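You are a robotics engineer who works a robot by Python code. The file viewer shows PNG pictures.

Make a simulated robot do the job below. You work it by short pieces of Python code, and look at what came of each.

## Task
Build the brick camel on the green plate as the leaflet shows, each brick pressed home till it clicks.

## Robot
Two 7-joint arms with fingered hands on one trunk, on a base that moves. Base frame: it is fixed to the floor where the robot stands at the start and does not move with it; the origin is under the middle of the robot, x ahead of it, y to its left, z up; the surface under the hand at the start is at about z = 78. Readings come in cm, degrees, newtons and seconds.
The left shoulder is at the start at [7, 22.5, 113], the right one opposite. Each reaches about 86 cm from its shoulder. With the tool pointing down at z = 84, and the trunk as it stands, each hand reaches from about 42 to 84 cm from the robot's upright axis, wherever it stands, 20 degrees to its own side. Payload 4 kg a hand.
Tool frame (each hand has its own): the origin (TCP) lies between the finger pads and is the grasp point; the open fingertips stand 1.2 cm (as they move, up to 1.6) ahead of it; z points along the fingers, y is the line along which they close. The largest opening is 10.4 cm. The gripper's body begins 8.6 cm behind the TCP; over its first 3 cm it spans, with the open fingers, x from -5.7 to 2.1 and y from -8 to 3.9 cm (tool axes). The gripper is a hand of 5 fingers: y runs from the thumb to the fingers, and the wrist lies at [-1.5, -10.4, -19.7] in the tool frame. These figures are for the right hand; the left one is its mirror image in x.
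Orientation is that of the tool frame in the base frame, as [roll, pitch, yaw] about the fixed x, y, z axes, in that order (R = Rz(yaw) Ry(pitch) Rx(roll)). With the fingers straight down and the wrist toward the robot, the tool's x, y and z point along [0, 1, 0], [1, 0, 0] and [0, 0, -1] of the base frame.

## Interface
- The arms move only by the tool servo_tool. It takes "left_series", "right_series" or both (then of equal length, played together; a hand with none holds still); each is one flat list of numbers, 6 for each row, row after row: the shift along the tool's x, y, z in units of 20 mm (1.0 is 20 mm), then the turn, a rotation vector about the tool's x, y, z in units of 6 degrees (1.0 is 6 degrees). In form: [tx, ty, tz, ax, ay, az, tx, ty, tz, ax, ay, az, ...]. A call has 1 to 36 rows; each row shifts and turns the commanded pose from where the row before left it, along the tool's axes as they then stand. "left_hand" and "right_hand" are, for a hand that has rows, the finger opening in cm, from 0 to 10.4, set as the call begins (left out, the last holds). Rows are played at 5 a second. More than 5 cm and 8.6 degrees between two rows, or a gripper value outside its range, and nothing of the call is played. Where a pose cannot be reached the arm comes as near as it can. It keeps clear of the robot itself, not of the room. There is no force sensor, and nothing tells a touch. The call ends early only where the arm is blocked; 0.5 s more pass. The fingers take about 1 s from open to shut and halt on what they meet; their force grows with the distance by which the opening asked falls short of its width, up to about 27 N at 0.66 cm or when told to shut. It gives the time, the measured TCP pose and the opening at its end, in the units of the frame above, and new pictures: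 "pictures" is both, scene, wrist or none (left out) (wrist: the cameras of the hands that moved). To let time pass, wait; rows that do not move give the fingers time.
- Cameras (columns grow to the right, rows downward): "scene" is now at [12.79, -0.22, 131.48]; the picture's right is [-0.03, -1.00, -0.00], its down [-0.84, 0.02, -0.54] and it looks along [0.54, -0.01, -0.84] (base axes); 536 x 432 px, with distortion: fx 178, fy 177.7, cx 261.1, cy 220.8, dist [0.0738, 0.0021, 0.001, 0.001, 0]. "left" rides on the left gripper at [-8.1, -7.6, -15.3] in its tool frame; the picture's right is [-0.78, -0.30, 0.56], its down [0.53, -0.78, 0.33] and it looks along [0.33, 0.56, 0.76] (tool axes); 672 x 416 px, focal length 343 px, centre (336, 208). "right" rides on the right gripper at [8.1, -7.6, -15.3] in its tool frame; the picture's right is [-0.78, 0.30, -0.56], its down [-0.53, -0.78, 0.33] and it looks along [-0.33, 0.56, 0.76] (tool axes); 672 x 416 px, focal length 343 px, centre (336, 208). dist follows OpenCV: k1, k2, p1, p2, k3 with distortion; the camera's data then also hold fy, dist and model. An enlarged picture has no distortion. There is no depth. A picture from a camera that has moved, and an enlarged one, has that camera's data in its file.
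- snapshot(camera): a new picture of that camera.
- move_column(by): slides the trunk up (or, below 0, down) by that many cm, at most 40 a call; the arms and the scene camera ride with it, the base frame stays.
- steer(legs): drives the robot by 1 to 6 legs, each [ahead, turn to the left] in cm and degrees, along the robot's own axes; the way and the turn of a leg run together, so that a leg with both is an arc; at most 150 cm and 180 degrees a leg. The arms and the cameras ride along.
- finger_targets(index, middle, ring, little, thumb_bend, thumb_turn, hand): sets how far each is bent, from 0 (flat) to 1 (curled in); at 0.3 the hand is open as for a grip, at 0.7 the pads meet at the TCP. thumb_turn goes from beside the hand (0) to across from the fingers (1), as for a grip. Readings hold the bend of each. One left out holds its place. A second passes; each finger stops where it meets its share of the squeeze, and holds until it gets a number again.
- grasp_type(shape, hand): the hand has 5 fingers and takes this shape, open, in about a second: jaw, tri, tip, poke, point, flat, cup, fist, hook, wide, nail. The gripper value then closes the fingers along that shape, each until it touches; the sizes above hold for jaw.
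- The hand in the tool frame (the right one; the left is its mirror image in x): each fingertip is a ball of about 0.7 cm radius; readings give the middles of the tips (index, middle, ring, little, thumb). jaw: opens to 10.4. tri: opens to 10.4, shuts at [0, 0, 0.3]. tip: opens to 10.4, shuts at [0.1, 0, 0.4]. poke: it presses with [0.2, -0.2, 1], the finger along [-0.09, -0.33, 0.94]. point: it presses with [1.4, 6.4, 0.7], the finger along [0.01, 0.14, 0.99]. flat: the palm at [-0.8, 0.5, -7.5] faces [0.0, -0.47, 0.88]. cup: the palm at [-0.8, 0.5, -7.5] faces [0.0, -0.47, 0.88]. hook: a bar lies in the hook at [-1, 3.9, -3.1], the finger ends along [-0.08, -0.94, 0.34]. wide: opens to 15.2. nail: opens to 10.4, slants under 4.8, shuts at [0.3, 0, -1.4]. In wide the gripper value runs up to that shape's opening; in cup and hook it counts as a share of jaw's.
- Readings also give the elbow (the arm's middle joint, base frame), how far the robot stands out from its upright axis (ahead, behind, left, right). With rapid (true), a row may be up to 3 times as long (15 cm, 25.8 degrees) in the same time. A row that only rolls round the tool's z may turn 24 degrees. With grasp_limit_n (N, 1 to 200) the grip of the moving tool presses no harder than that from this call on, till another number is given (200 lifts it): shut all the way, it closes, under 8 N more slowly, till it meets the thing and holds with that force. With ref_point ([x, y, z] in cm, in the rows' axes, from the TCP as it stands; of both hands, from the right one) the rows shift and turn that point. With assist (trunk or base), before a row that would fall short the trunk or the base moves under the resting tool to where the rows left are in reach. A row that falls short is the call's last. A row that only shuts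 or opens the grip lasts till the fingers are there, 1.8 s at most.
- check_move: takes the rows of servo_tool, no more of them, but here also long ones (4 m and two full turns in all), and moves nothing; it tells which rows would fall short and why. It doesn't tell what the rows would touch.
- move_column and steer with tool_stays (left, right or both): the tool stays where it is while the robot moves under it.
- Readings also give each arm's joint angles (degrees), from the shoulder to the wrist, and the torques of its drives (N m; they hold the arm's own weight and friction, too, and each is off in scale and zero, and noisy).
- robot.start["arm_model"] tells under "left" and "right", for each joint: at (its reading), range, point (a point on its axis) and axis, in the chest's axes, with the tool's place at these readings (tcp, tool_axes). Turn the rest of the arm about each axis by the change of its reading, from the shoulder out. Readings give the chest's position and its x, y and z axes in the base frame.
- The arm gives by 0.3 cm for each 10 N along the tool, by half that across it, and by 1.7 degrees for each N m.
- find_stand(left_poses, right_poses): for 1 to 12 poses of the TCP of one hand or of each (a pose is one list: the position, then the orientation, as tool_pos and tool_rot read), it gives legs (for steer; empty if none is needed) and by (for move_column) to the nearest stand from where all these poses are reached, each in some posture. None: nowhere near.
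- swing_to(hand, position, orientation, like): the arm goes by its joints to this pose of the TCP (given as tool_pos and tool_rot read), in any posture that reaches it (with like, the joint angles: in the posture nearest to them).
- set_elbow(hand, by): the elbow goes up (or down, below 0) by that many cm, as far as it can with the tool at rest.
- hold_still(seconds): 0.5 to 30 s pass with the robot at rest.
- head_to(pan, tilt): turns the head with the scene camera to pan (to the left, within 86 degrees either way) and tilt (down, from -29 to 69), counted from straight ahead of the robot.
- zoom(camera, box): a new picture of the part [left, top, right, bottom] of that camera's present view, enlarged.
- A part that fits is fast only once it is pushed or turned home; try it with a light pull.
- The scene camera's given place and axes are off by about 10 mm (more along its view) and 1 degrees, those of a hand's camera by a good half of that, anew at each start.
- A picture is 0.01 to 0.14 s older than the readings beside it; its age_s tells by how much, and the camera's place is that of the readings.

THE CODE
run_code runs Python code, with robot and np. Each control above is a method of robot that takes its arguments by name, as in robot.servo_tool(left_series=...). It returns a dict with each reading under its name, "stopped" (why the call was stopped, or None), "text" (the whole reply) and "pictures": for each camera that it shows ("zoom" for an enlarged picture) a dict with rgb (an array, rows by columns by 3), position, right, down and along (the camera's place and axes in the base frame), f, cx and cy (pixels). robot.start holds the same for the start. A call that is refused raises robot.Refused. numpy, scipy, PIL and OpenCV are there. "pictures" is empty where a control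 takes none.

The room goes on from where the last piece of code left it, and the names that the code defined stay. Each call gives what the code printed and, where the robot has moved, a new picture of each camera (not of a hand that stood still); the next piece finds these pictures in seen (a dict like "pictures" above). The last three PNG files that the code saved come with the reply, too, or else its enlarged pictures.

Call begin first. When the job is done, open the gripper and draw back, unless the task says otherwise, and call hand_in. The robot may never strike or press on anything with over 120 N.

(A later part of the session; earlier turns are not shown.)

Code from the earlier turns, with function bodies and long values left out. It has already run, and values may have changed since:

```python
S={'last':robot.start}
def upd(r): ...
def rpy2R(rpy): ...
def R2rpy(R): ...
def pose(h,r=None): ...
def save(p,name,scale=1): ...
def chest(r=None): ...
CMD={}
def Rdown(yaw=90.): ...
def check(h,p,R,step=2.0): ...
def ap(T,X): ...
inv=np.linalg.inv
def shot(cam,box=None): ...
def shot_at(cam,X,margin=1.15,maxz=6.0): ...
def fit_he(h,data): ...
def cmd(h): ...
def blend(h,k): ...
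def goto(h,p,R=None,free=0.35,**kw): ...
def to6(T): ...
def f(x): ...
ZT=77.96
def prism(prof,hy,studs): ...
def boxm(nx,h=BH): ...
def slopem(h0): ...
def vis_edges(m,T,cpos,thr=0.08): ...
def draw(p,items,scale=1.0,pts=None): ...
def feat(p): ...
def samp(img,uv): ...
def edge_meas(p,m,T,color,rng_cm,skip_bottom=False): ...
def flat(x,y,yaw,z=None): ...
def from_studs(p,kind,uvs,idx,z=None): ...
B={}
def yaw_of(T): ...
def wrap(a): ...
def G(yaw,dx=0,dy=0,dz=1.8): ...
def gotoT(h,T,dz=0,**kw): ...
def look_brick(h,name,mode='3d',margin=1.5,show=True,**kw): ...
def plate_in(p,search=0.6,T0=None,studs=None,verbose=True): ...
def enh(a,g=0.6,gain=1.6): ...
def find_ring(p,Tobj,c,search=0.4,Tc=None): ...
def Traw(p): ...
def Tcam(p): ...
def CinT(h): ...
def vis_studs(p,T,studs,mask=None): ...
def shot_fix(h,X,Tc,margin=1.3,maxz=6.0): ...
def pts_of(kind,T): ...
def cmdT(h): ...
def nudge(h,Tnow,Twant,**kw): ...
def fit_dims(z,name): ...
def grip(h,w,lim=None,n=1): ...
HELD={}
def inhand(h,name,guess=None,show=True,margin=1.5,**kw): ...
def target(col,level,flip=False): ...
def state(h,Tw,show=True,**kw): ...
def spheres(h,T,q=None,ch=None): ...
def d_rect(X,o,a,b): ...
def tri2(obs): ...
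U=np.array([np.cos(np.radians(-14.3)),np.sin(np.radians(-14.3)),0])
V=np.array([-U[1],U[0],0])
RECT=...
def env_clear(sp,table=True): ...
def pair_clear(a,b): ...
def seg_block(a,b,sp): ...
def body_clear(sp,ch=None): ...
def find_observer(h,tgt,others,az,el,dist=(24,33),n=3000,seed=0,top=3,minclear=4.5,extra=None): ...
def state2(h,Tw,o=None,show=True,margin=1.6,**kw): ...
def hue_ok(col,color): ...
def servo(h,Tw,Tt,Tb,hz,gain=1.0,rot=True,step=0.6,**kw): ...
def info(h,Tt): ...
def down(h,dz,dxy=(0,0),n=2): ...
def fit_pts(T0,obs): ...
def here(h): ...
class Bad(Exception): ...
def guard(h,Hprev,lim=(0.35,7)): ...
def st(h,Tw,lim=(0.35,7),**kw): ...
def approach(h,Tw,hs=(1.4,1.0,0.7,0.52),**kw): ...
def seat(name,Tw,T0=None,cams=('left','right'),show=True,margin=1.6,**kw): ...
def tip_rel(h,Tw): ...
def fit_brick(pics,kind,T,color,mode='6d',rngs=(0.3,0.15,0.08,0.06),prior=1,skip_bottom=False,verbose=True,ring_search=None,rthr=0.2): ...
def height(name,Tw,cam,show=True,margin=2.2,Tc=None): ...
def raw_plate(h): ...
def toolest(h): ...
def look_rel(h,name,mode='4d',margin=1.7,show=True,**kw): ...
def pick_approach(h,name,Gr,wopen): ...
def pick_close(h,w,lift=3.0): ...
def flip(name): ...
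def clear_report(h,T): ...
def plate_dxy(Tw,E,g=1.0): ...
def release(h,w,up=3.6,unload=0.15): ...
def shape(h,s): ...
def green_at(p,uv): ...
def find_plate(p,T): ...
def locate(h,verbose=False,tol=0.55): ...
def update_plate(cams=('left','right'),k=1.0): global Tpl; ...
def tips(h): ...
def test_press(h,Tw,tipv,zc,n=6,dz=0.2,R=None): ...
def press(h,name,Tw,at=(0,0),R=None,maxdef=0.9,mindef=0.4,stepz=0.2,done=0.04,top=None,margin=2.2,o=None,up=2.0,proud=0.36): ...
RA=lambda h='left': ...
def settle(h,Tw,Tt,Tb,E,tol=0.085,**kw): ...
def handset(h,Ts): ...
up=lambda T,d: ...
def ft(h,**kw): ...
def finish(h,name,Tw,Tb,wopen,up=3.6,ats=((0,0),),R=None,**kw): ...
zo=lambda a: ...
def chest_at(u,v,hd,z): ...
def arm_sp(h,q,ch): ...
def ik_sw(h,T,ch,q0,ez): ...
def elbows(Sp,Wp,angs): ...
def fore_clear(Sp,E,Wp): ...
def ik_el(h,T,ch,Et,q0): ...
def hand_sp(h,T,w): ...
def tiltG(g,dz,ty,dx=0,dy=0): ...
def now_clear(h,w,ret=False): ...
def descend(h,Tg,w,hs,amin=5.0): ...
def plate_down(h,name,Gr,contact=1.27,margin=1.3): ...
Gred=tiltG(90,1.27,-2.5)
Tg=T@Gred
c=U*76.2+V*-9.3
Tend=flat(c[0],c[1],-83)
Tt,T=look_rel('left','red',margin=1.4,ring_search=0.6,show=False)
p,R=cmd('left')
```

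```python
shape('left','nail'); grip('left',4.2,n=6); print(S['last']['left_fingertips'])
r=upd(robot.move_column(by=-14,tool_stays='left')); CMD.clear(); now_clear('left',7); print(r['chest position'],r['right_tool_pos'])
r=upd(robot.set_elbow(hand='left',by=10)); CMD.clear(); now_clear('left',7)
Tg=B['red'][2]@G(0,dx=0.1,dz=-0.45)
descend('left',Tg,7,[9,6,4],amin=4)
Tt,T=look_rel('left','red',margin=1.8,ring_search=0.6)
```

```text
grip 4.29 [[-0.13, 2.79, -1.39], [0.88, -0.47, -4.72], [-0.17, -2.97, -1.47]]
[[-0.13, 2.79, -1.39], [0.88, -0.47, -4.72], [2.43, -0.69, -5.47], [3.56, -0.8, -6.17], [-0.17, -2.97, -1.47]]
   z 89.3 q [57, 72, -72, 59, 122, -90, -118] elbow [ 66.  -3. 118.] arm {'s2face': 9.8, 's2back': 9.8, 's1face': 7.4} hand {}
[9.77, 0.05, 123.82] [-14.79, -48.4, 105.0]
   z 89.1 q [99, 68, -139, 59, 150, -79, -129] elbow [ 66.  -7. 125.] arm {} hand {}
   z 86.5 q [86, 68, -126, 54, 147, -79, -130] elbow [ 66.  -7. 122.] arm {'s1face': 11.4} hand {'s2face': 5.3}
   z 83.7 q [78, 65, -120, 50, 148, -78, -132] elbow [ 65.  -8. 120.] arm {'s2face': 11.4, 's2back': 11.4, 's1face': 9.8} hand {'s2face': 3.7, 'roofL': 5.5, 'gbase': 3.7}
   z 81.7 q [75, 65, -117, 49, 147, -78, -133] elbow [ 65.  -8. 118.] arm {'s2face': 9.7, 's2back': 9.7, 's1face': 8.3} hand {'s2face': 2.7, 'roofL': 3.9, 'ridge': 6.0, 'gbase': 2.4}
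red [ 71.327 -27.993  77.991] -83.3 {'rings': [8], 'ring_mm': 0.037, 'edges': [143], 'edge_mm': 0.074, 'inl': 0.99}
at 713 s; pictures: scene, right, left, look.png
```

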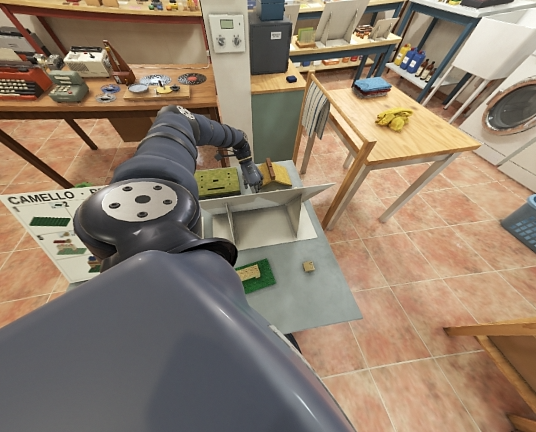

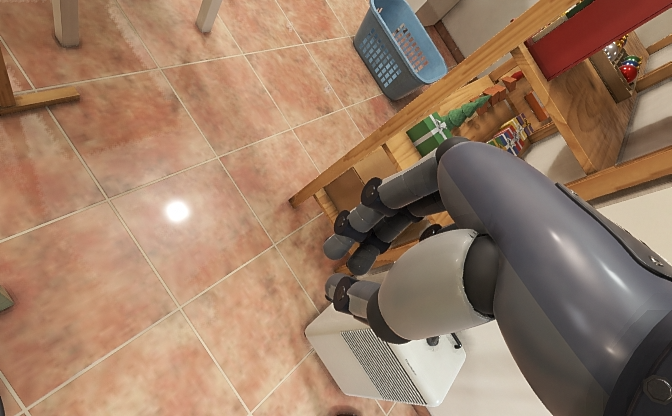

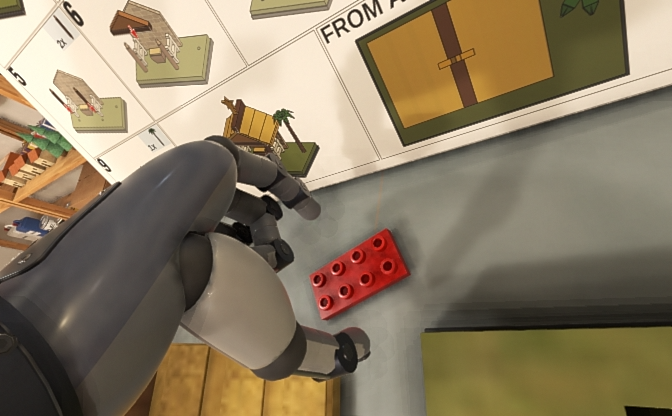

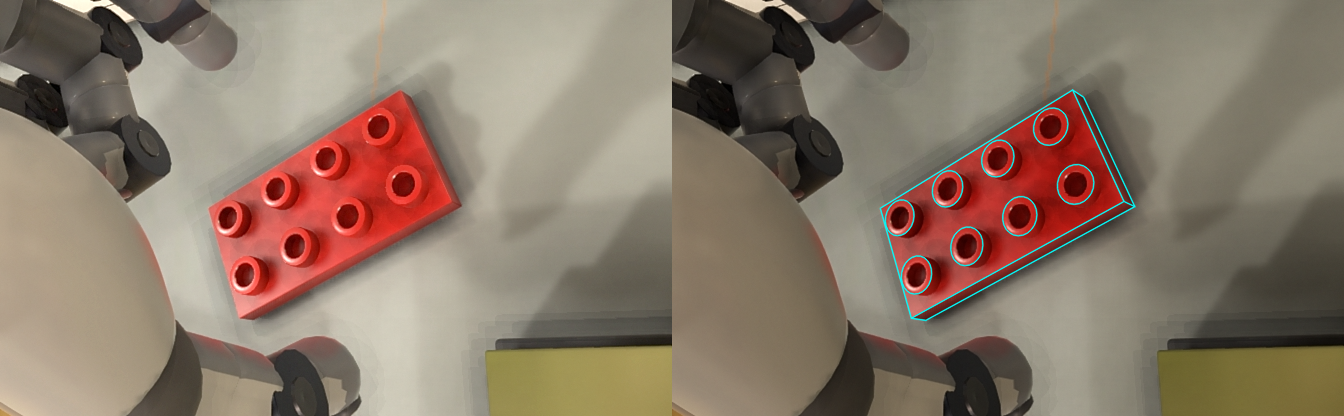

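```python
grip('left',4.2,n=6); tp=np.array(S['last']['left_fingertips']); mid=(tp[0]+tp[4])/2; print(tp,mid)
Gn=G(0,dx=-mid[0],dy=mid[1],dz=-0.4)
Tt,T=look_rel('left','red',margin=1.8,show=False); nudge('left',Tt,up(T@Gn,1.6),step=0.8,quiet=True,extra=1); upd(robot.hold_still(seconds=0.5)); now_clear('left',7)
Tt,T=look_rel('left','red',margin=1.8,show=False); nudge('left',Tt,up(T@Gn,0.4),step=0.5,quiet=True,extra=1); upd(robot.hold_still(seconds=0.5)); now_clear('left',7)
for i in range(4):
    Tt,T=look_rel('left','red',margin=1.8); rel=inv(T)@Tt; tp=np.array(S['last']['left_fingertips'])[[0,4]]
    print('   tcp in brick',rel[:3,3],'tips',ap(rel,tp).round(2).tolist(),S['last']['left_joint torques'])
    if i<3: down('left',0.18)
```

```text
grip 4.21 [[-0.02, 2.77, -1.36], [0.88, -0.47, -4.72], [-0.09, -2.86, -1.56]]
[[-0.02  2.77 -1.36]
 [ 0.88 -0.47 -4.72]
 [ 2.43 -0.69 -5.47]
 [ 3.56 -0.8  -6.17]
 [-0.09 -2.86 -1.56]] [-0.055 -0.045 -1.46 ]
red [ 71.335 -28.004  77.977] -83.2 {'rings': [7], 'ring_mm': 0.038, 'edges': [120], 'edge_mm': 0.083, 'inl': 0.99}
   z 78.9 q [66, 62, -108, 44, 144, -78, -134] elbow [ 65.  -9. 116.] arm {'s2face': 7.9, 's2back': 7.9, 's1face': 6.7} hand {'s2face': 1.1, 'roofL': 2.1, 'ridge': 5.6, 'gbase': 1.6}
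red [ 71.344 -27.922  77.939] -83.2 {'rings': [8], 'ring_mm': 0.039, 'edges': [118], 'edge_mm': 0.067, 'inl': 0.97}
   z 78.0 q [62, 60, -102, 41, 142, -79, -135] elbow [ 64.  -9. 115.] arm {'s2face': 7.0, 's2back': 7.0, 's1face': 5.8} hand {'s2face': 0.7, 'roofL': 1.9, 'ridge': 5.4, 'gbase': 1.5, 'ridge2': 6.0}
red [ 71.373 -28.     77.967] -83.3 {'rings': [8], 'ring_mm': 0.043, 'edges': [119], 'edge_mm': 0.116, 'inl': 0.94}
   tcp in brick [ 0.011 -0.091  0.043] tips [[-0.01, -2.86, 1.4], [-0.08, 2.77, 1.6]] [10.95, 8.6, 2.74, 1.02, 0.52, -0.67, -0.03]
red [ 71.383 -27.954  77.962] -83.3 {'rings': [7], 'ring_mm': 0.041, 'edges': [117], 'edge_mm': 0.125, 'inl': 0.93}
   tcp in brick [ 0.099 -0.113 -0.137] tips [[0.08, -2.88, 1.22], [0.01, 2.75, 1.42]] [10.95, 8.19, 2.78, 0.79, 0.54, -0.64, 0.02]
red [ 71.359 -27.943  77.967] -83.3 {'rings': [7], 'ring_mm': 0.089, 'edges': [115], 'edge_mm': 0.104, 'inl': 0.93}
   tcp in brick [ 0.121 -0.129 -0.299] tips [[0.1, -2.9, 1.06], [0.03, 2.73, 1.26]] [11.01, 7.94, 2.72, 1.02, 0.51, -0.68, -0.01]
red [ 71.441 -27.978  77.988] -83.3 {'rings': [6], 'ring_mm': 0.045, 'edges': [116], 'edge_mm': 0.107, 'inl': 0.93}
   tcp in brick [ 0.091 -0.12  -0.5  ] tips [[0.07, -2.89, 0.86], [-0.0, 2.74, 1.06]] [10.97, 8.65, 2.98, 0.8, 0.49, -0.67, 0.0]
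at 723 s; pictures: scene, left, look.png
```

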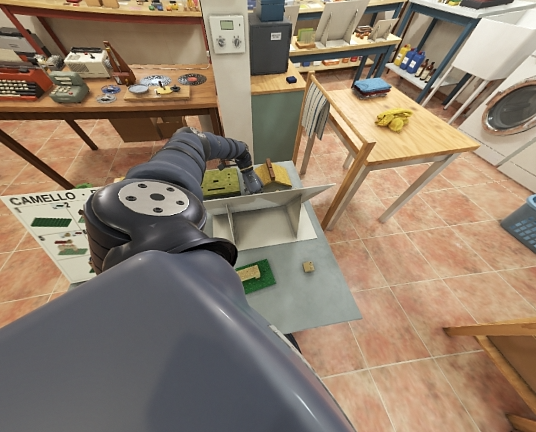

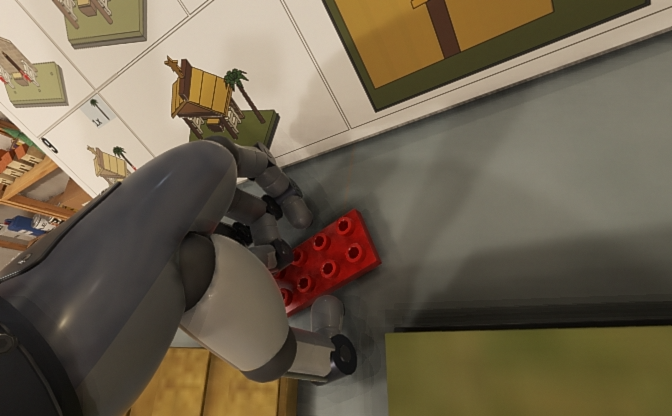

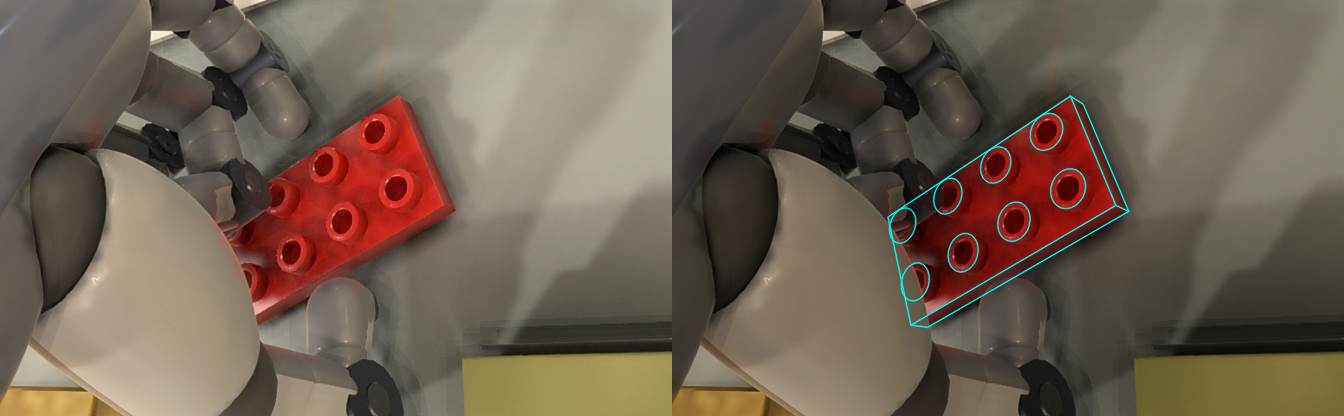

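```python
zprev=rel[2,3]
for i in range(3):
    down('left',0.16); Tt,T=look_rel('left','red',margin=1.8,show=False); rel=inv(T)@Tt; tp=np.array(S['last']['left_fingertips'])[[0,4]]
    print('   tcp in brick',rel[:3,3],'tips',ap(rel,tp).round(2).tolist(),S['last']['left_joint torques'])
    if i>0 and zprev-rel[2,3]<0.08: break
    zprev=rel[2,3]
HELD['left']=('red',inv(Tt)@T)
grip('left',0,5,n=8); inhand('left','red',margin=1.6,ring_search=0.5,show=False)
down('left',-0.8,n=2); inhand('left','red',margin=1.6,ring_search=0.5); print(S['last']['left_gripper_width'],np.array(S['last']['left_fingertips'])[[0,4]])
```

```text
red [ 71.351 -27.965  78.023] -83.3 {'rings': [6], 'ring_mm': 0.079, 'edges': [115], 'edge_mm': 0.104, 'inl': 0.94}
   tcp in brick [ 0.102 -0.13  -0.616] tips [[0.08, -2.9, 0.74], [0.01, 2.73, 0.94]] [10.63, 8.25, 2.57, 0.38, 0.46, -0.65, -0.04]
red [ 71.34  -27.941  77.907] -83.3 {'rings': [6], 'ring_mm': 0.05, 'edges': [116], 'edge_mm': 0.102, 'inl': 0.95}
   tcp in brick [ 0.167 -0.089 -0.673] tips [[0.15, -2.86, 0.69], [0.07, 2.77, 0.88]] [9.97, 7.82, 1.98, 0.72, 0.27, -0.47, -0.08]
grip 2.64 [[-0.3, 1.97, -1.44], [0.91, -0.27, -5.7], [-0.21, -2.23, -1.53]]
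in hand [-0.188 -0.028 -0.588] tilt about x,y: -0.52 -0.00 yaw 0.36 {'rings': [6], 'ring_mm': 0.024, 'edges': [98], 'edge_mm': 0.08, 'inl': 0.96}
in hand [-0.164 -0.012 -0.415] tilt about x,y: -1.37 4.98 yaw 0.70 {'rings': [7], 'ring_mm': 0.033, 'edges': [100], 'edge_mm': 0.058, 'inl': 0.98}
2.61 [[-0.34  1.95 -1.32]
 [-0.21 -2.23 -1.53]]
at 728 s; pictures: scene, left, inhand.png
```

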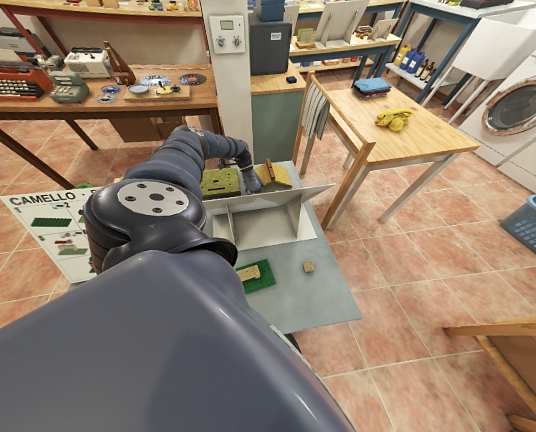

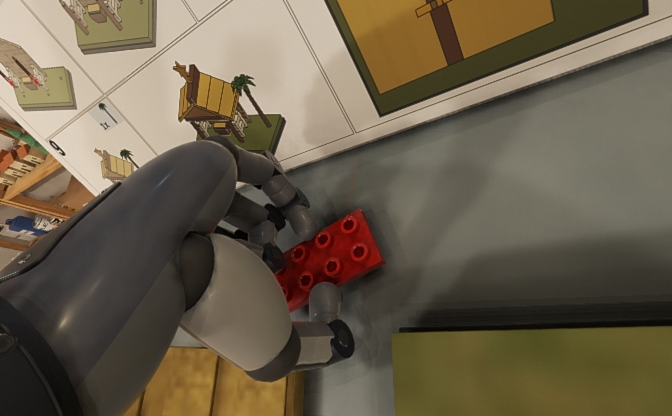

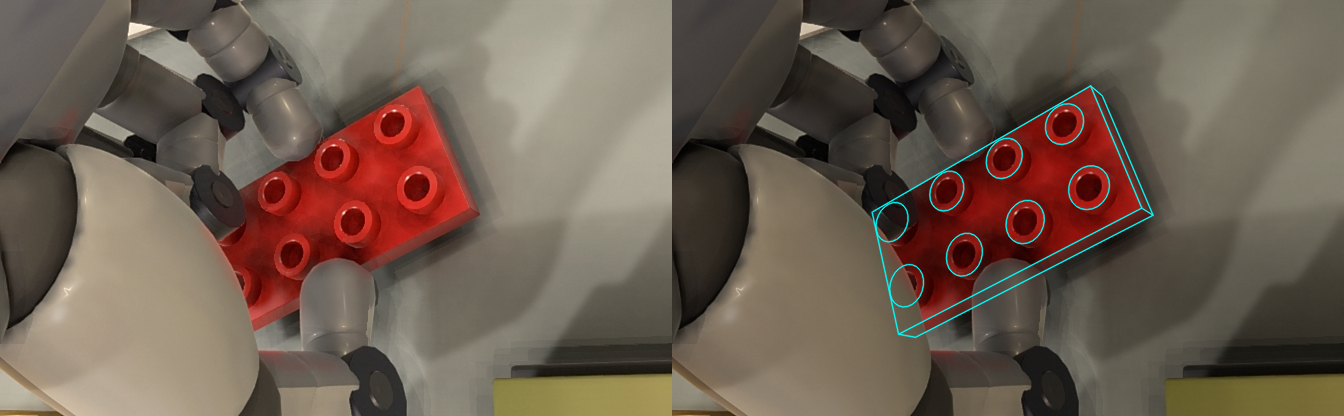

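```python
down('left',-0.6,n=2)
for i in range(4):
    inhand('left','red',margin=1.6,ring_search=0.5); print('   ',S['last']['left_gripper_width'],np.array(S['last']['left_fingertips'])[[0,4]].tolist()); upd(robot.hold_still(seconds=4))
s=shot_at('scene',[[71,-28,78],[71,-22,84],[71,-34,84],[78,-28,78]],1.2); save(enh(s['rgb'],.8,1.2),'s.png',2)
```

```text
in hand [-0.158 -0.012 -0.409] tilt about x,y: -1.14 5.10 yaw 0.71 {'rings': [7], 'ring_mm': 0.02, 'edges': [100], 'edge_mm': 0.044, 'inl': 0.98}
    2.61 [[-0.34, 1.95, -1.32], [-0.21, -2.23, -1.53]]
in hand [-0.157 -0.012 -0.408] tilt about x,y: -1.18 5.14 yaw 0.69 {'rings': [7], 'ring_mm': 0.022, 'edges': [99], 'edge_mm': 0.048, 'inl': 0.99}
    2.61 [[-0.34, 1.95, -1.32], [-0.21, -2.23, -1.53]]
in hand [-0.209  0.025 -0.4  ] tilt about x,y: -0.04 5.81 yaw -1.41 {'rings': [7], 'ring_mm': 0.03, 'edges': [100], 'edge_mm': 0.059, 'inl': 0.99}
    2.61 [[-0.34, 1.95, -1.32], [-0.32, -2.28, -1.51]]
in hand [-0.156  0.008 -0.39 ] tilt about x,y: -0.82 6.45 yaw -1.36 {'rings': [7], 'ring_mm': 0.031, 'edges': [100], 'edge_mm': 0.058, 'inl': 0.99}
    2.56 [[-0.2, 1.98, -1.38], [-0.32, -2.28, -1.51]]
at 746 s; pictures: scene, left, inhand.png, s.png
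```

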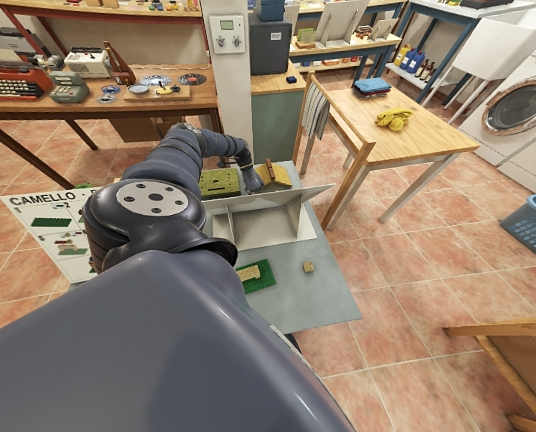

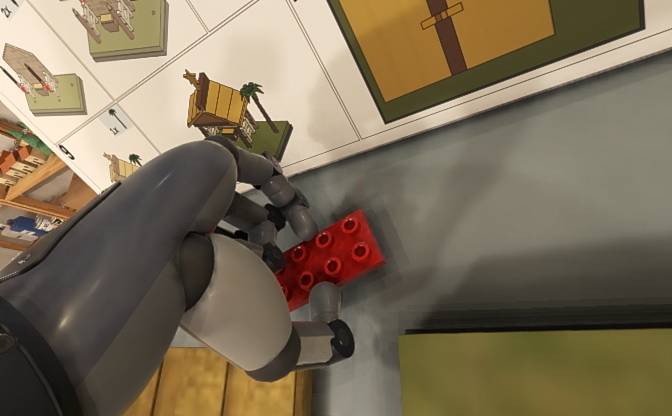

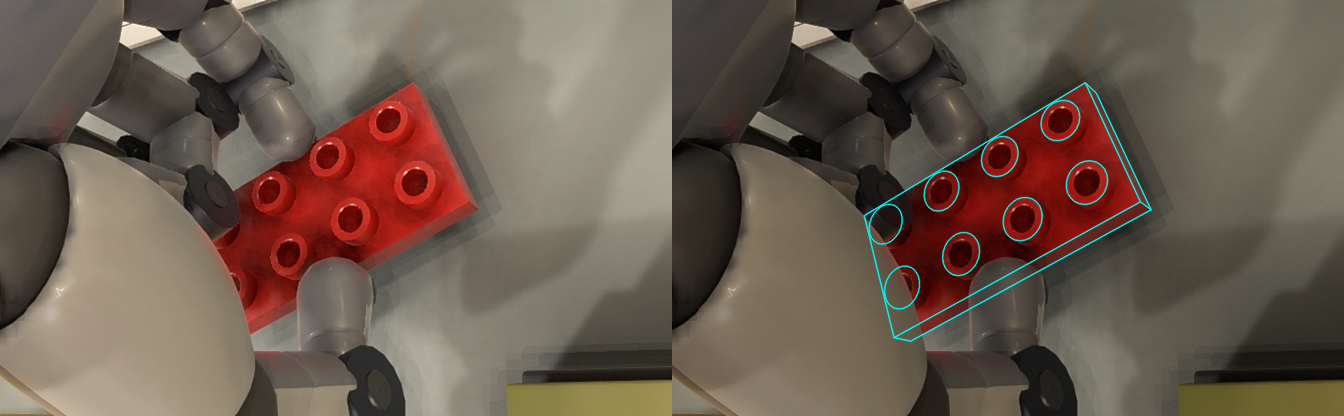

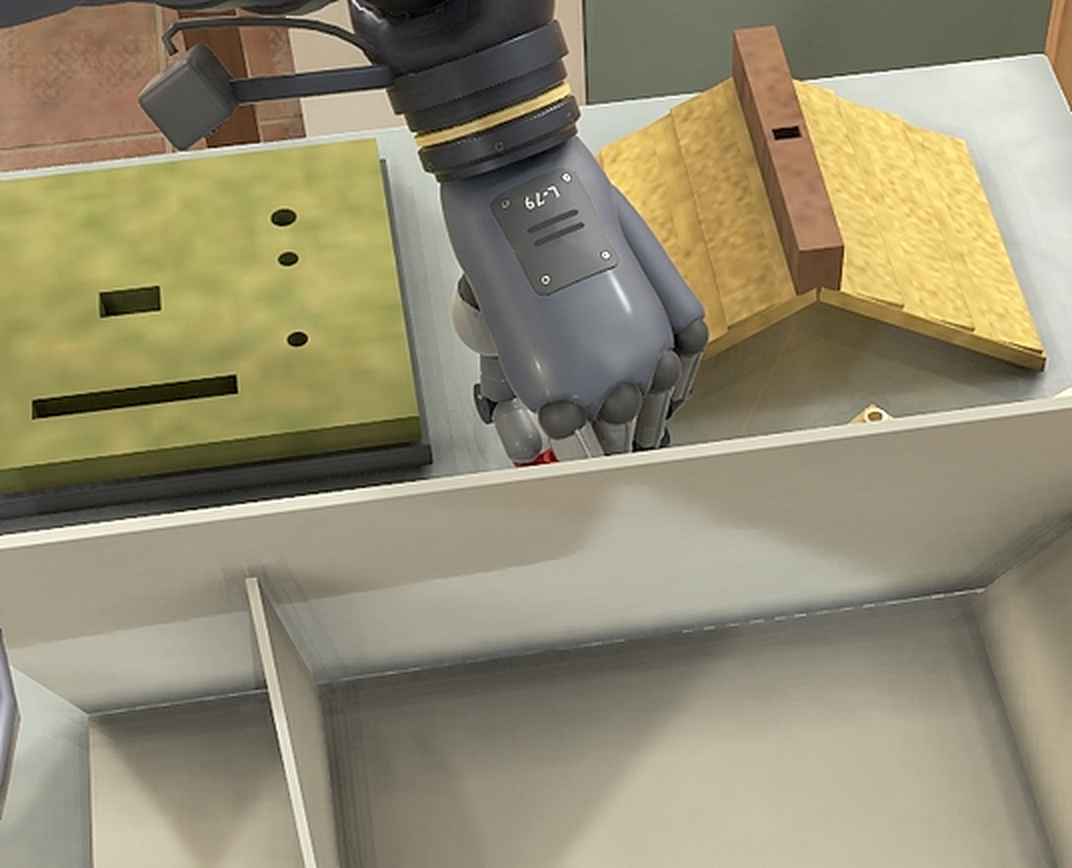

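```python
r=upd(robot.move_column(by=17)); CMD.clear(); now_clear('left',7); inhand('left','red',margin=1.6,ring_search=0.5,show=False)
p,R=cmd('left')
def safe_goto(h,p,R,w=7,**kw):
    txt=check(h,p,R)
    if not txt.startswith('every'): raise Bad(txt)
    kw.setdefault('quiet',True); r=goto(h,p,R,**kw)
    if r.get('stopped'): raise Bad('stopped')
    return now_clear(h,w)
safe_goto('left',[p[0]-4,p[1],109.5],R,step=3)
c=U*28.5+V*-22.5; Tdrop=flat(c[0],c[1],-83)
safe_goto('left',[c[0],c[1],109.5],R,step=4); inhand('left','red',margin=1.6,ring_search=0.5,show=False)
Tg=Tdrop@inv(HELD['left'][1]); print(Tg[:3,3],R2rpy(Tg[:3,:3]))
for dz in (24,17,12):
    a,b=safe_goto('left',Tg[:3,3]+[0,0,dz],Tg[:3,:3],step=3)
    if a<8: break
inhand('left','red',margin=1.6,ring_search=0.5)
```

```text
z 95.7 q [63, 62, -103, 43, 142, -79, -134] elbow [ 64.  -9. 132.] arm {} hand {}
in hand [-0.096  0.029 -0.333] tilt about x,y: -1.27 8.38 yaw -0.53 {'rings': [7], 'ring_mm': 0.049, 'edges': [88], 'edge_mm': 0.052, 'inl': 0.97}
   z 109.6 q [80, 79, -99, 75, 130, -82, -110] elbow [ 66.  -1. 139.] arm {} hand {}
   z 109.3 q [81, 46, -105, 131, 80, -42, -15] elbow [ 61. -19. 136.] arm {} hand {}
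in hand [-0.043 -0.02  -0.342] tilt about x,y: -1.35 12.12 yaw 0.76 {'rings': [6], 'ring_mm': 0.02, 'edges': [100], 'edge_mm': 0.055, 'inl': 0.91}
[ 22.044 -28.814  77.617] [-178.648   12.12   -81.974]
   z 101.4 q [73, 40, -108, 116, 92, -41, -27] elbow [ 59. -21. 132.] arm {} hand {}
   z 94.5 q [64, 37, -109, 106, 91, -37, -34] elbow [ 57. -20. 128.] arm {'s2face': 11.6, 's2back': 11.6} hand {}
   z 89.4 q [59, 34, -110, 98, 92, -34, -41] elbow [ 55. -20. 125.] arm {'s2face': 8.6, 's2back': 8.6} hand {}
in hand [-0.032 -0.023 -0.338] tilt about x,y: -1.34 13.66 yaw 0.76 {'rings': [6], 'ring_mm': 0.021, 'edges': [81], 'edge_mm': 0.071, 'inl': 0.98}
at 758 s; pictures: scene, right, left, inhand.png
```

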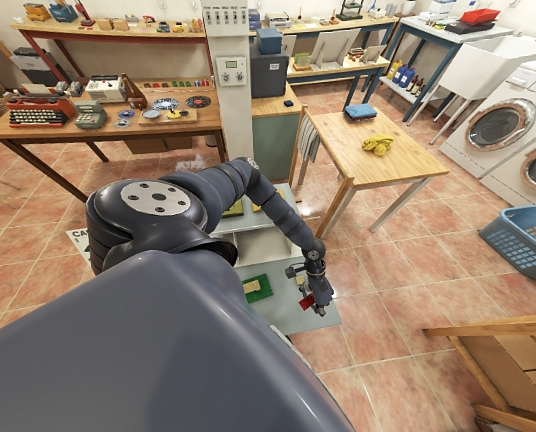

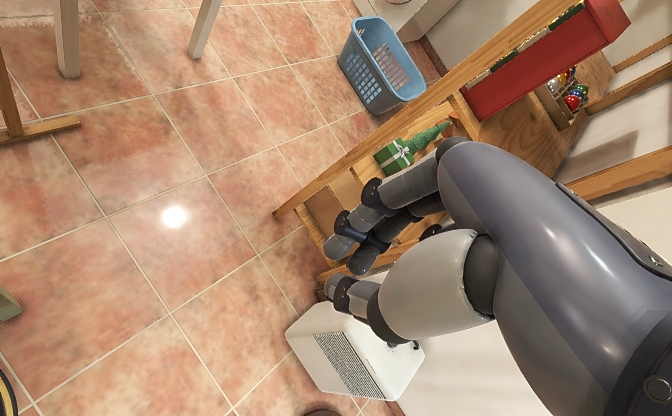

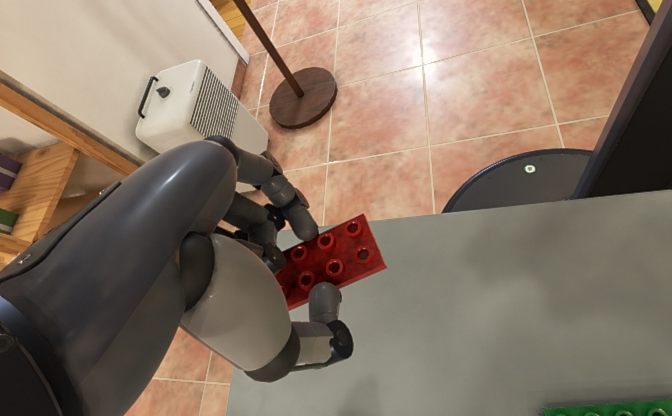

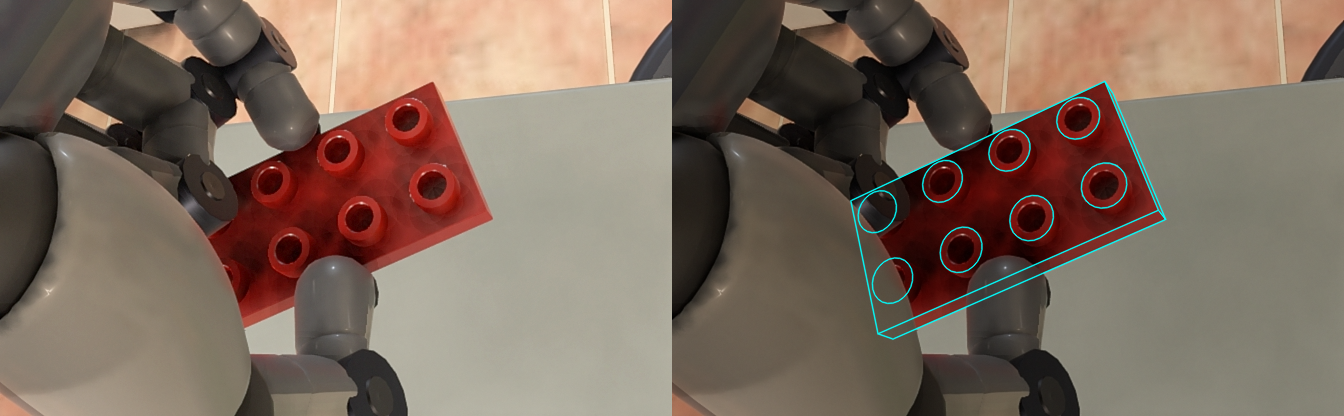

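```python
import inspect
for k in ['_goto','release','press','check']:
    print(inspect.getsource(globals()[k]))
print(HELD, Tdrop, RECT)
upd(robot.hold_still(seconds=0.5))
print(pose('left')[0],R2rpy(pose('left')[1]))
inhand('left','red' if 'red' in B else HELD['left'][0])
save(shot('scene'),'scene.png',2)
print({k:(v[0],v[1],v[2][:3,3].round(1),round(yaw_of(v[2]),1)) for k,v in B.items()})
```

```text
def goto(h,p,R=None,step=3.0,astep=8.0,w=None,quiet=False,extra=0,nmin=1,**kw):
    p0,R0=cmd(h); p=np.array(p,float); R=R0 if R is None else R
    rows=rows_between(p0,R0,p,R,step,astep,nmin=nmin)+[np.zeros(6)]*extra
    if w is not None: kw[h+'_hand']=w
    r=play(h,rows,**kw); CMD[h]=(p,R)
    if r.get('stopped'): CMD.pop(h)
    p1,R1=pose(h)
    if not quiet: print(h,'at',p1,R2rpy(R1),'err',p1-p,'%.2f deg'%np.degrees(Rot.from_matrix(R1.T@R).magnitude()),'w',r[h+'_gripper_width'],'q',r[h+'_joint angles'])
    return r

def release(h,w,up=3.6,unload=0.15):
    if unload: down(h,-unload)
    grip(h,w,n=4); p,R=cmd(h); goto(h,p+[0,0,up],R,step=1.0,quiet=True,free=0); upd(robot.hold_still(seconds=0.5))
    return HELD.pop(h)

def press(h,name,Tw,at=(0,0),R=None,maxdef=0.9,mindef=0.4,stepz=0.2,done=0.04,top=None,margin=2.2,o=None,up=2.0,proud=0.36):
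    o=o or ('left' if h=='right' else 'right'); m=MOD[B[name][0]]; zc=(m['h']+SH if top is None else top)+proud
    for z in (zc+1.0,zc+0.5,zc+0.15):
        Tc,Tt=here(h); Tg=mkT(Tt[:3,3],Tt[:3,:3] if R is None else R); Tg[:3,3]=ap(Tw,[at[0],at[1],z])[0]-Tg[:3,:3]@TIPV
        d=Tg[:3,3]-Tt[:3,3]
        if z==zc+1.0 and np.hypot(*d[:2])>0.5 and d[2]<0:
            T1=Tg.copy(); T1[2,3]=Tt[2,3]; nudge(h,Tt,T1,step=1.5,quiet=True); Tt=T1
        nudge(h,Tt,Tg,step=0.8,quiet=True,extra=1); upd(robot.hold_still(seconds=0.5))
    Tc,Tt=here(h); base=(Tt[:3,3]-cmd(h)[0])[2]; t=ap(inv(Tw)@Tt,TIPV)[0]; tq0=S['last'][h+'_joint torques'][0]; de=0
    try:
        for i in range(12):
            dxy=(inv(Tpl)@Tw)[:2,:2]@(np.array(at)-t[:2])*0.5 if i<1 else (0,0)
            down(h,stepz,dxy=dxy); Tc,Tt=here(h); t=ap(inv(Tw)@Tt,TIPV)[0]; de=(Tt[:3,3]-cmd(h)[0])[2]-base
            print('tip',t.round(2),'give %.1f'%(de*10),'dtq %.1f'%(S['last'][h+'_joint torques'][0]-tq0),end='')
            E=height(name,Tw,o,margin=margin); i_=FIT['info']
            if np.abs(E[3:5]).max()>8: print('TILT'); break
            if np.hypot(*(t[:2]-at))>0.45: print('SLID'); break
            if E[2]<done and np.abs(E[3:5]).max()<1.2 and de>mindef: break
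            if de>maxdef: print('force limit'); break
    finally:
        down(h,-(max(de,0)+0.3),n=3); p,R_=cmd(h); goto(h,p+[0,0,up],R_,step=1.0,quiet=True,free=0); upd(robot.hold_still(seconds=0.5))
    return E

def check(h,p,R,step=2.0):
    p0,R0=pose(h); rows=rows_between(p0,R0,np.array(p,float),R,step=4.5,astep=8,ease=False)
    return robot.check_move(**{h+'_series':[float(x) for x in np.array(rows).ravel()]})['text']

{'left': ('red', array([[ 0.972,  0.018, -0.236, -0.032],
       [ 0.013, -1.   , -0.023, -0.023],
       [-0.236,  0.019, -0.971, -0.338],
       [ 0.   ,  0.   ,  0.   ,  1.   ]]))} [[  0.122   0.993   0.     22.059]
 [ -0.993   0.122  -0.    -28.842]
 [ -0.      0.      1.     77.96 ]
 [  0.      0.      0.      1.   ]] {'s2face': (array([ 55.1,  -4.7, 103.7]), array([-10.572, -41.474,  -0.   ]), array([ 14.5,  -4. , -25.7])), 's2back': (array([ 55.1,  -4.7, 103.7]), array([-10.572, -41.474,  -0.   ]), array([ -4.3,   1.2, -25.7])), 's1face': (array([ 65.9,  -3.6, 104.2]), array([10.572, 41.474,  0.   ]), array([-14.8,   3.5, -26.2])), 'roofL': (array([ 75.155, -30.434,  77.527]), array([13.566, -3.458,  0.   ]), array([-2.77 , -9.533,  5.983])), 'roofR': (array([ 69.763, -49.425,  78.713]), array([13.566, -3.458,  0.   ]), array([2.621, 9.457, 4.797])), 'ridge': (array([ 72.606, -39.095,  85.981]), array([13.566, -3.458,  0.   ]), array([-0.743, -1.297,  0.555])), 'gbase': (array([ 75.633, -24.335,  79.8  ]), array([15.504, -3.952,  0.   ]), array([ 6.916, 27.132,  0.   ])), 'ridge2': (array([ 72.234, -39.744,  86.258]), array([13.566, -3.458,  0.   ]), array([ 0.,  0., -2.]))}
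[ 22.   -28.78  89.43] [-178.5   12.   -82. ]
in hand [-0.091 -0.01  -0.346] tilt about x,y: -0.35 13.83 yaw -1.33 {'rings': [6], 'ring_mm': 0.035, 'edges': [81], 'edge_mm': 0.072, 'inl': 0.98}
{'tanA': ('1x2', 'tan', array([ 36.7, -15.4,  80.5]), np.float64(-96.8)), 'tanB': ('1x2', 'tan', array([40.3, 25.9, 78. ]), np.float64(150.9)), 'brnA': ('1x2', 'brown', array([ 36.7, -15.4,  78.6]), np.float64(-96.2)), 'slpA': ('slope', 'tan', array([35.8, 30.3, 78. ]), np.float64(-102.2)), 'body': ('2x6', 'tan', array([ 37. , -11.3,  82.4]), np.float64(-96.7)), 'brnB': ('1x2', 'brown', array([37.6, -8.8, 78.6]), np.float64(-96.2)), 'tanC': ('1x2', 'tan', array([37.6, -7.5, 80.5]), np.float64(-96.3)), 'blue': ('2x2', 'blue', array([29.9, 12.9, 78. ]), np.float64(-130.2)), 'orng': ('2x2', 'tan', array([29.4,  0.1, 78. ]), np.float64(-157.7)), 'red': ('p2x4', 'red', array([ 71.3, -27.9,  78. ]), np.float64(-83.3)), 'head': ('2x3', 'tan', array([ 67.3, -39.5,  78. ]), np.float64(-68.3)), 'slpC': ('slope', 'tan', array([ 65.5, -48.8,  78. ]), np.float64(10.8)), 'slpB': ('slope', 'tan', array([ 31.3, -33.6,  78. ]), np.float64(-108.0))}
at 758 s; pictures: scene, inhand.png, scene.png
```

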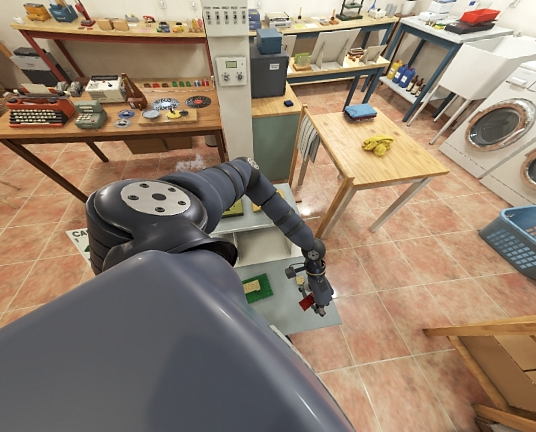

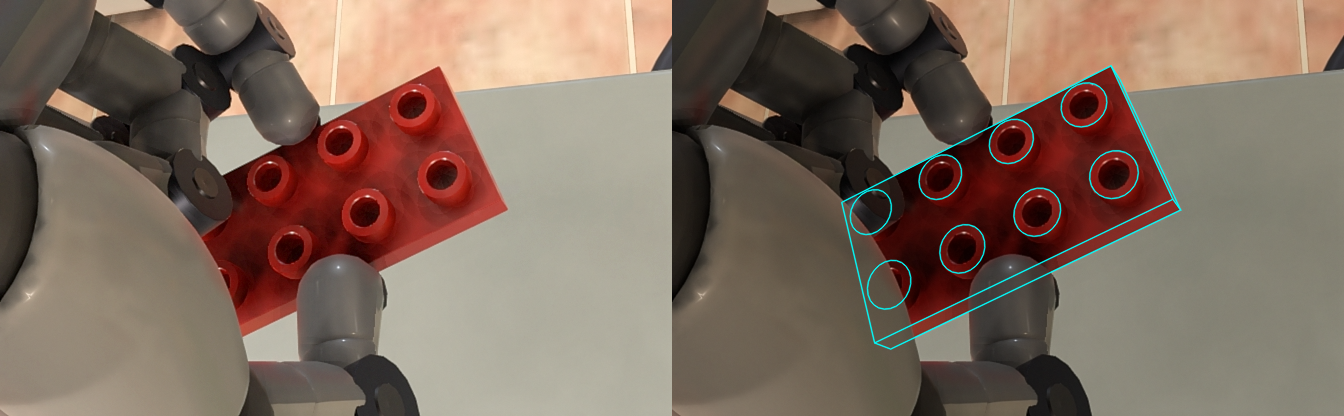

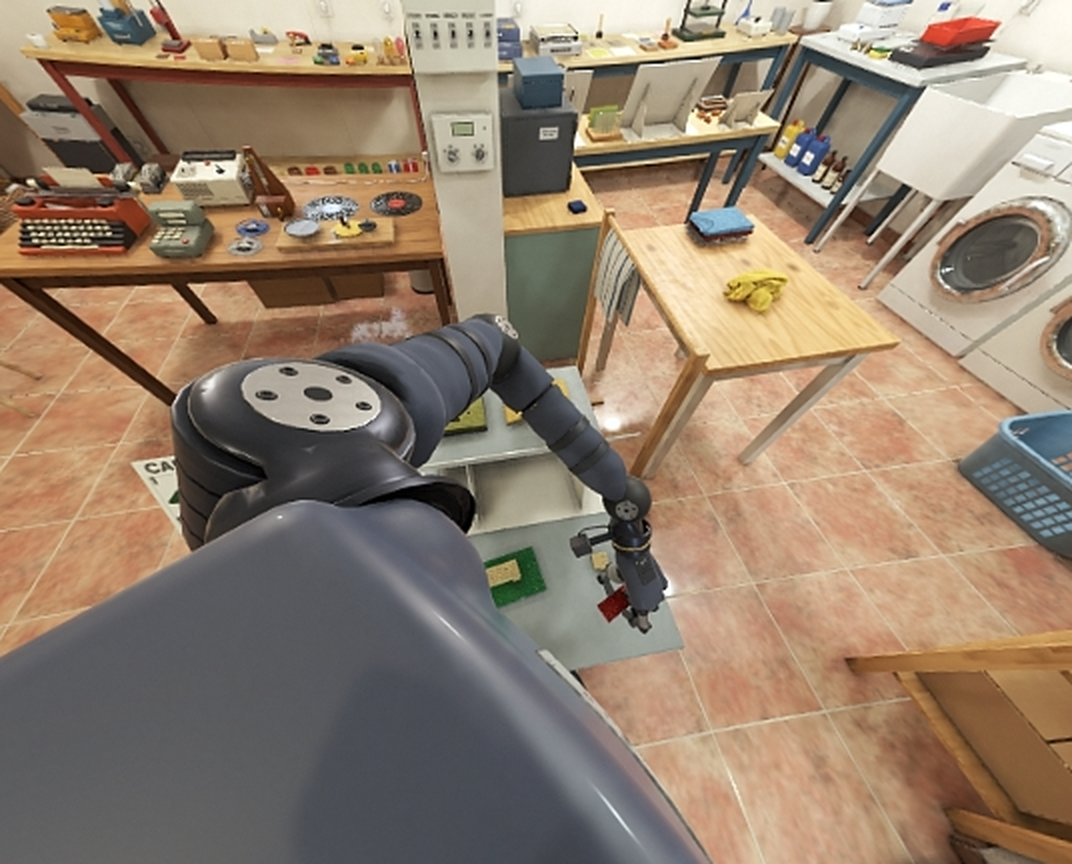

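```python
h='left'
Tg=Tdrop@inv(HELD[h][1]); print(Tg[:3,3],R2rpy(Tg[:3,:3]))
now_clear(h,3.2)
for dz in (9,6.5,4):
    a,b=safe_goto(h,Tg[:3,3]+[0,0,dz],Tg[:3,:3],w=3.2,step=1.5)
    if a<4.5: break
print(chest()[0])
inhand(h,'red')
```

```text
[ 22.052 -28.849  77.602] [-179.652   13.825  -84.211]
   z 89.4 q [59, 34, -110, 98, 92, -34, -41] elbow [ 55. -20. 125.] arm {'s2face': 8.6, 's2back': 8.6} hand {}
   z 86.7 q [54, 32, -108, 90, 99, -36, -52] elbow [ 54. -20. 123.] arm {'s2face': 6.6, 's2back': 6.6} hand {}
   z 84.1 q [51, 30, -106, 85, 101, -36, -57] elbow [ 53. -19. 122.] arm {'s2face': 5.3, 's2back': 5.3} hand {}
   z 81.5 q [48, 27, -106, 79, 104, -36, -63] elbow [ 52. -19. 120.] arm {'s2face': 4.5, 's2back': 4.5} hand {}
[  9.7    0.01 140.7 ]
in hand [-0.057 -0.003 -0.338] tilt about x,y: -0.33 14.78 yaw -0.52 {'rings': [6], 'ring_mm': 0.013, 'edges': [80], 'edge_mm': 0.063, 'inl': 0.97}
at 761 s; pictures: scene, left, inhand.png
```

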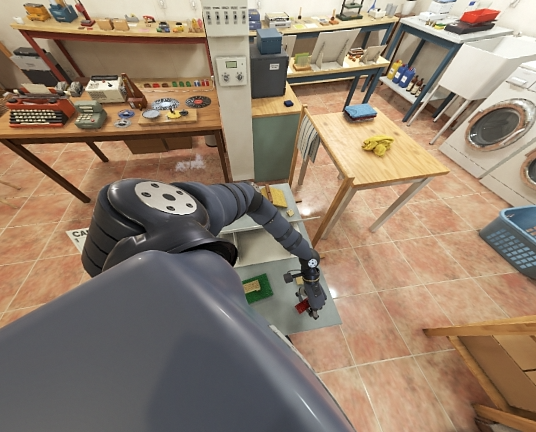

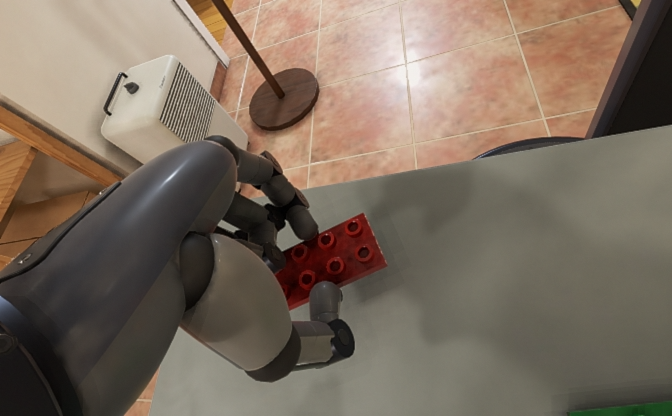

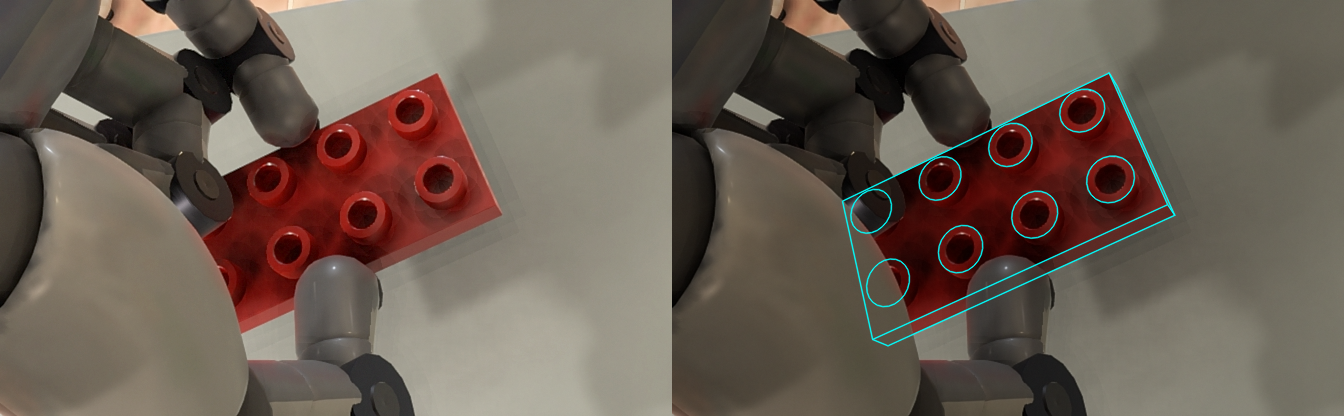

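```python
r=upd(robot.set_elbow(hand=h,by=3)); print(r['stopped'])
now_clear(h,3.2)
Tg=Tdrop@inv(HELD[h][1])
for dz in (2.5,1.2):
    a,b=safe_goto(h,Tg[:3,3]+[0,0,dz],Tg[:3,:3],w=3.2,step=1.0)
    if a<3.5: break
inhand(h,'red'); Tt=toolest(h); Tb=Tt@HELD[h][1]; print(Tb[:3,3],R2rpy(Tb[:3,:3]))
print(ap(Tt,tips(h)))
```

```text
None
   z 81.4 q [57, 24, -120, 79, 120, -27, -69] elbow [ 51. -23. 123.] arm {'s2face': 5.2, 's2back': 5.2} hand {}
   z 80.1 q [54, 23, -118, 75, 120, -29, -71] elbow [ 50. -22. 122.] arm {'s2face': 4.6, 's2back': 4.6} hand {}
   z 78.8 q [51, 22, -117, 72, 121, -30, -73] elbow [ 50. -22. 120.] arm {'s2face': 4.2, 's2back': 4.2} hand {}
in hand [-0.04   0.002 -0.332] tilt about x,y: -0.23 16.27 yaw -0.58 {'rings': [6], 'ring_mm': 0.018, 'edges': [80], 'edge_mm': 0.023, 'inl': 0.97}
[ 21.944 -28.734  79.162] [  0.279  -1.474 -83.133]
[[ 19.981 -29.065  80.199]
 [ 22.423 -30.984  84.112]
 [ 24.15  -28.561  80.351]]
at 764 s; pictures: scene, left, inhand.png
```

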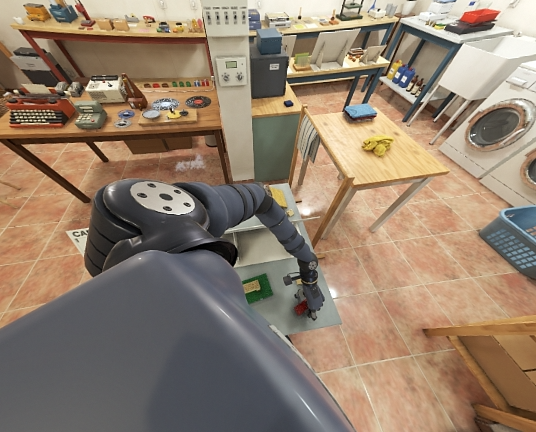

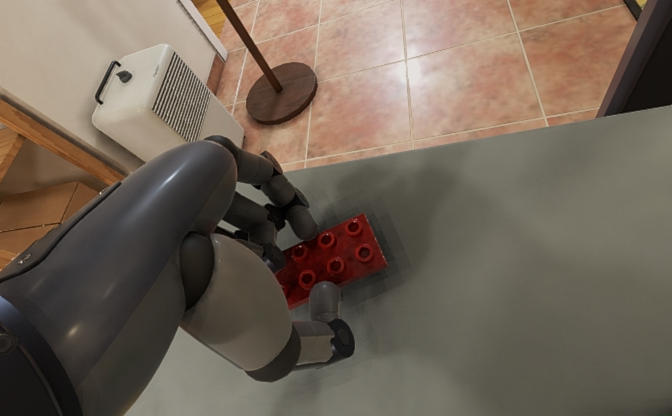

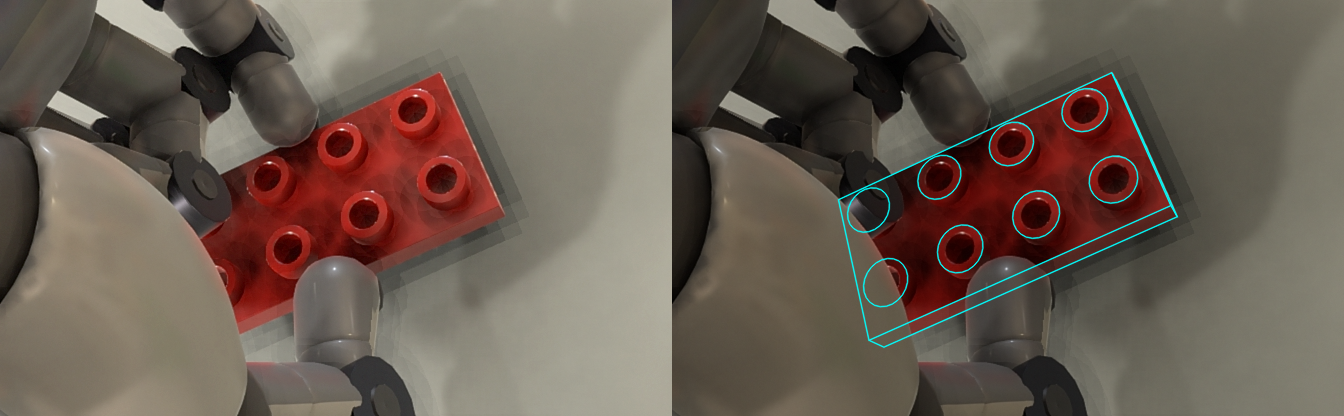

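```python
p,R=cmd(h); goto(h,p+[0,0,-0.8],R,step=0.5,quiet=True,free=0,extra=1); upd(robot.hold_still(seconds=0.5))
inhand(h,'red',show=False); Tt=toolest(h); Tb=Tt@HELD[h][1]; print(Tb[:3,3],R2rpy(Tb[:3,:3]),S['last'][h+'_joint torques']); now_clear(h,3.2)
p,R=cmd(h); goto(h,p+[0,0,-(Tb[2,3]-ZT)-0.1],R,step=0.25,quiet=True,free=0,extra=1); upd(robot.hold_still(seconds=0.5))
inhand(h,'red'); Tt=toolest(h); Tb=Tt@HELD[h][1]; print(Tb[:3,3],R2rpy(Tb[:3,:3]),S['last'][h+'_joint torques']); now_clear(h,3.2)
```

```text
in hand [-0.026 -0.024 -0.344] tilt about x,y: -0.87 16.51 yaw 0.22 {'rings': [6], 'ring_mm': 0.013, 'edges': [77], 'edge_mm': 0.059, 'inl': 0.82}
[ 21.978 -28.841  78.332] [ -0.365  -1.787 -83.933] [11.98, 1.52, 3.05, 4.89, 0.37, -0.27, -0.04]
   z 78.0 q [50, 22, -116, 70, 121, -30, -75] elbow [ 49. -21. 120.] arm {'s2face': 4.1, 's2back': 4.1} hand {}
in hand [-0.028 -0.012 -0.333] tilt about x,y: -1.12 14.65 yaw 0.39 {'rings': [6], 'ring_mm': 0.021, 'edges': [81], 'edge_mm': 0.056, 'inl': 0.94}
[ 22.017 -28.83   77.909] [ -0.627   0.098 -84.066] [11.21, 1.98, 2.94, 4.94, 0.39, -0.25, -0.03]
   z 77.6 q [49, 21, -115, 68, 121, -31, -76] elbow [ 49. -21. 119.] arm {'s2face': 4.0, 's2back': 4.0} hand {}
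at 767 s; pictures: scene, left, inhand.png
```

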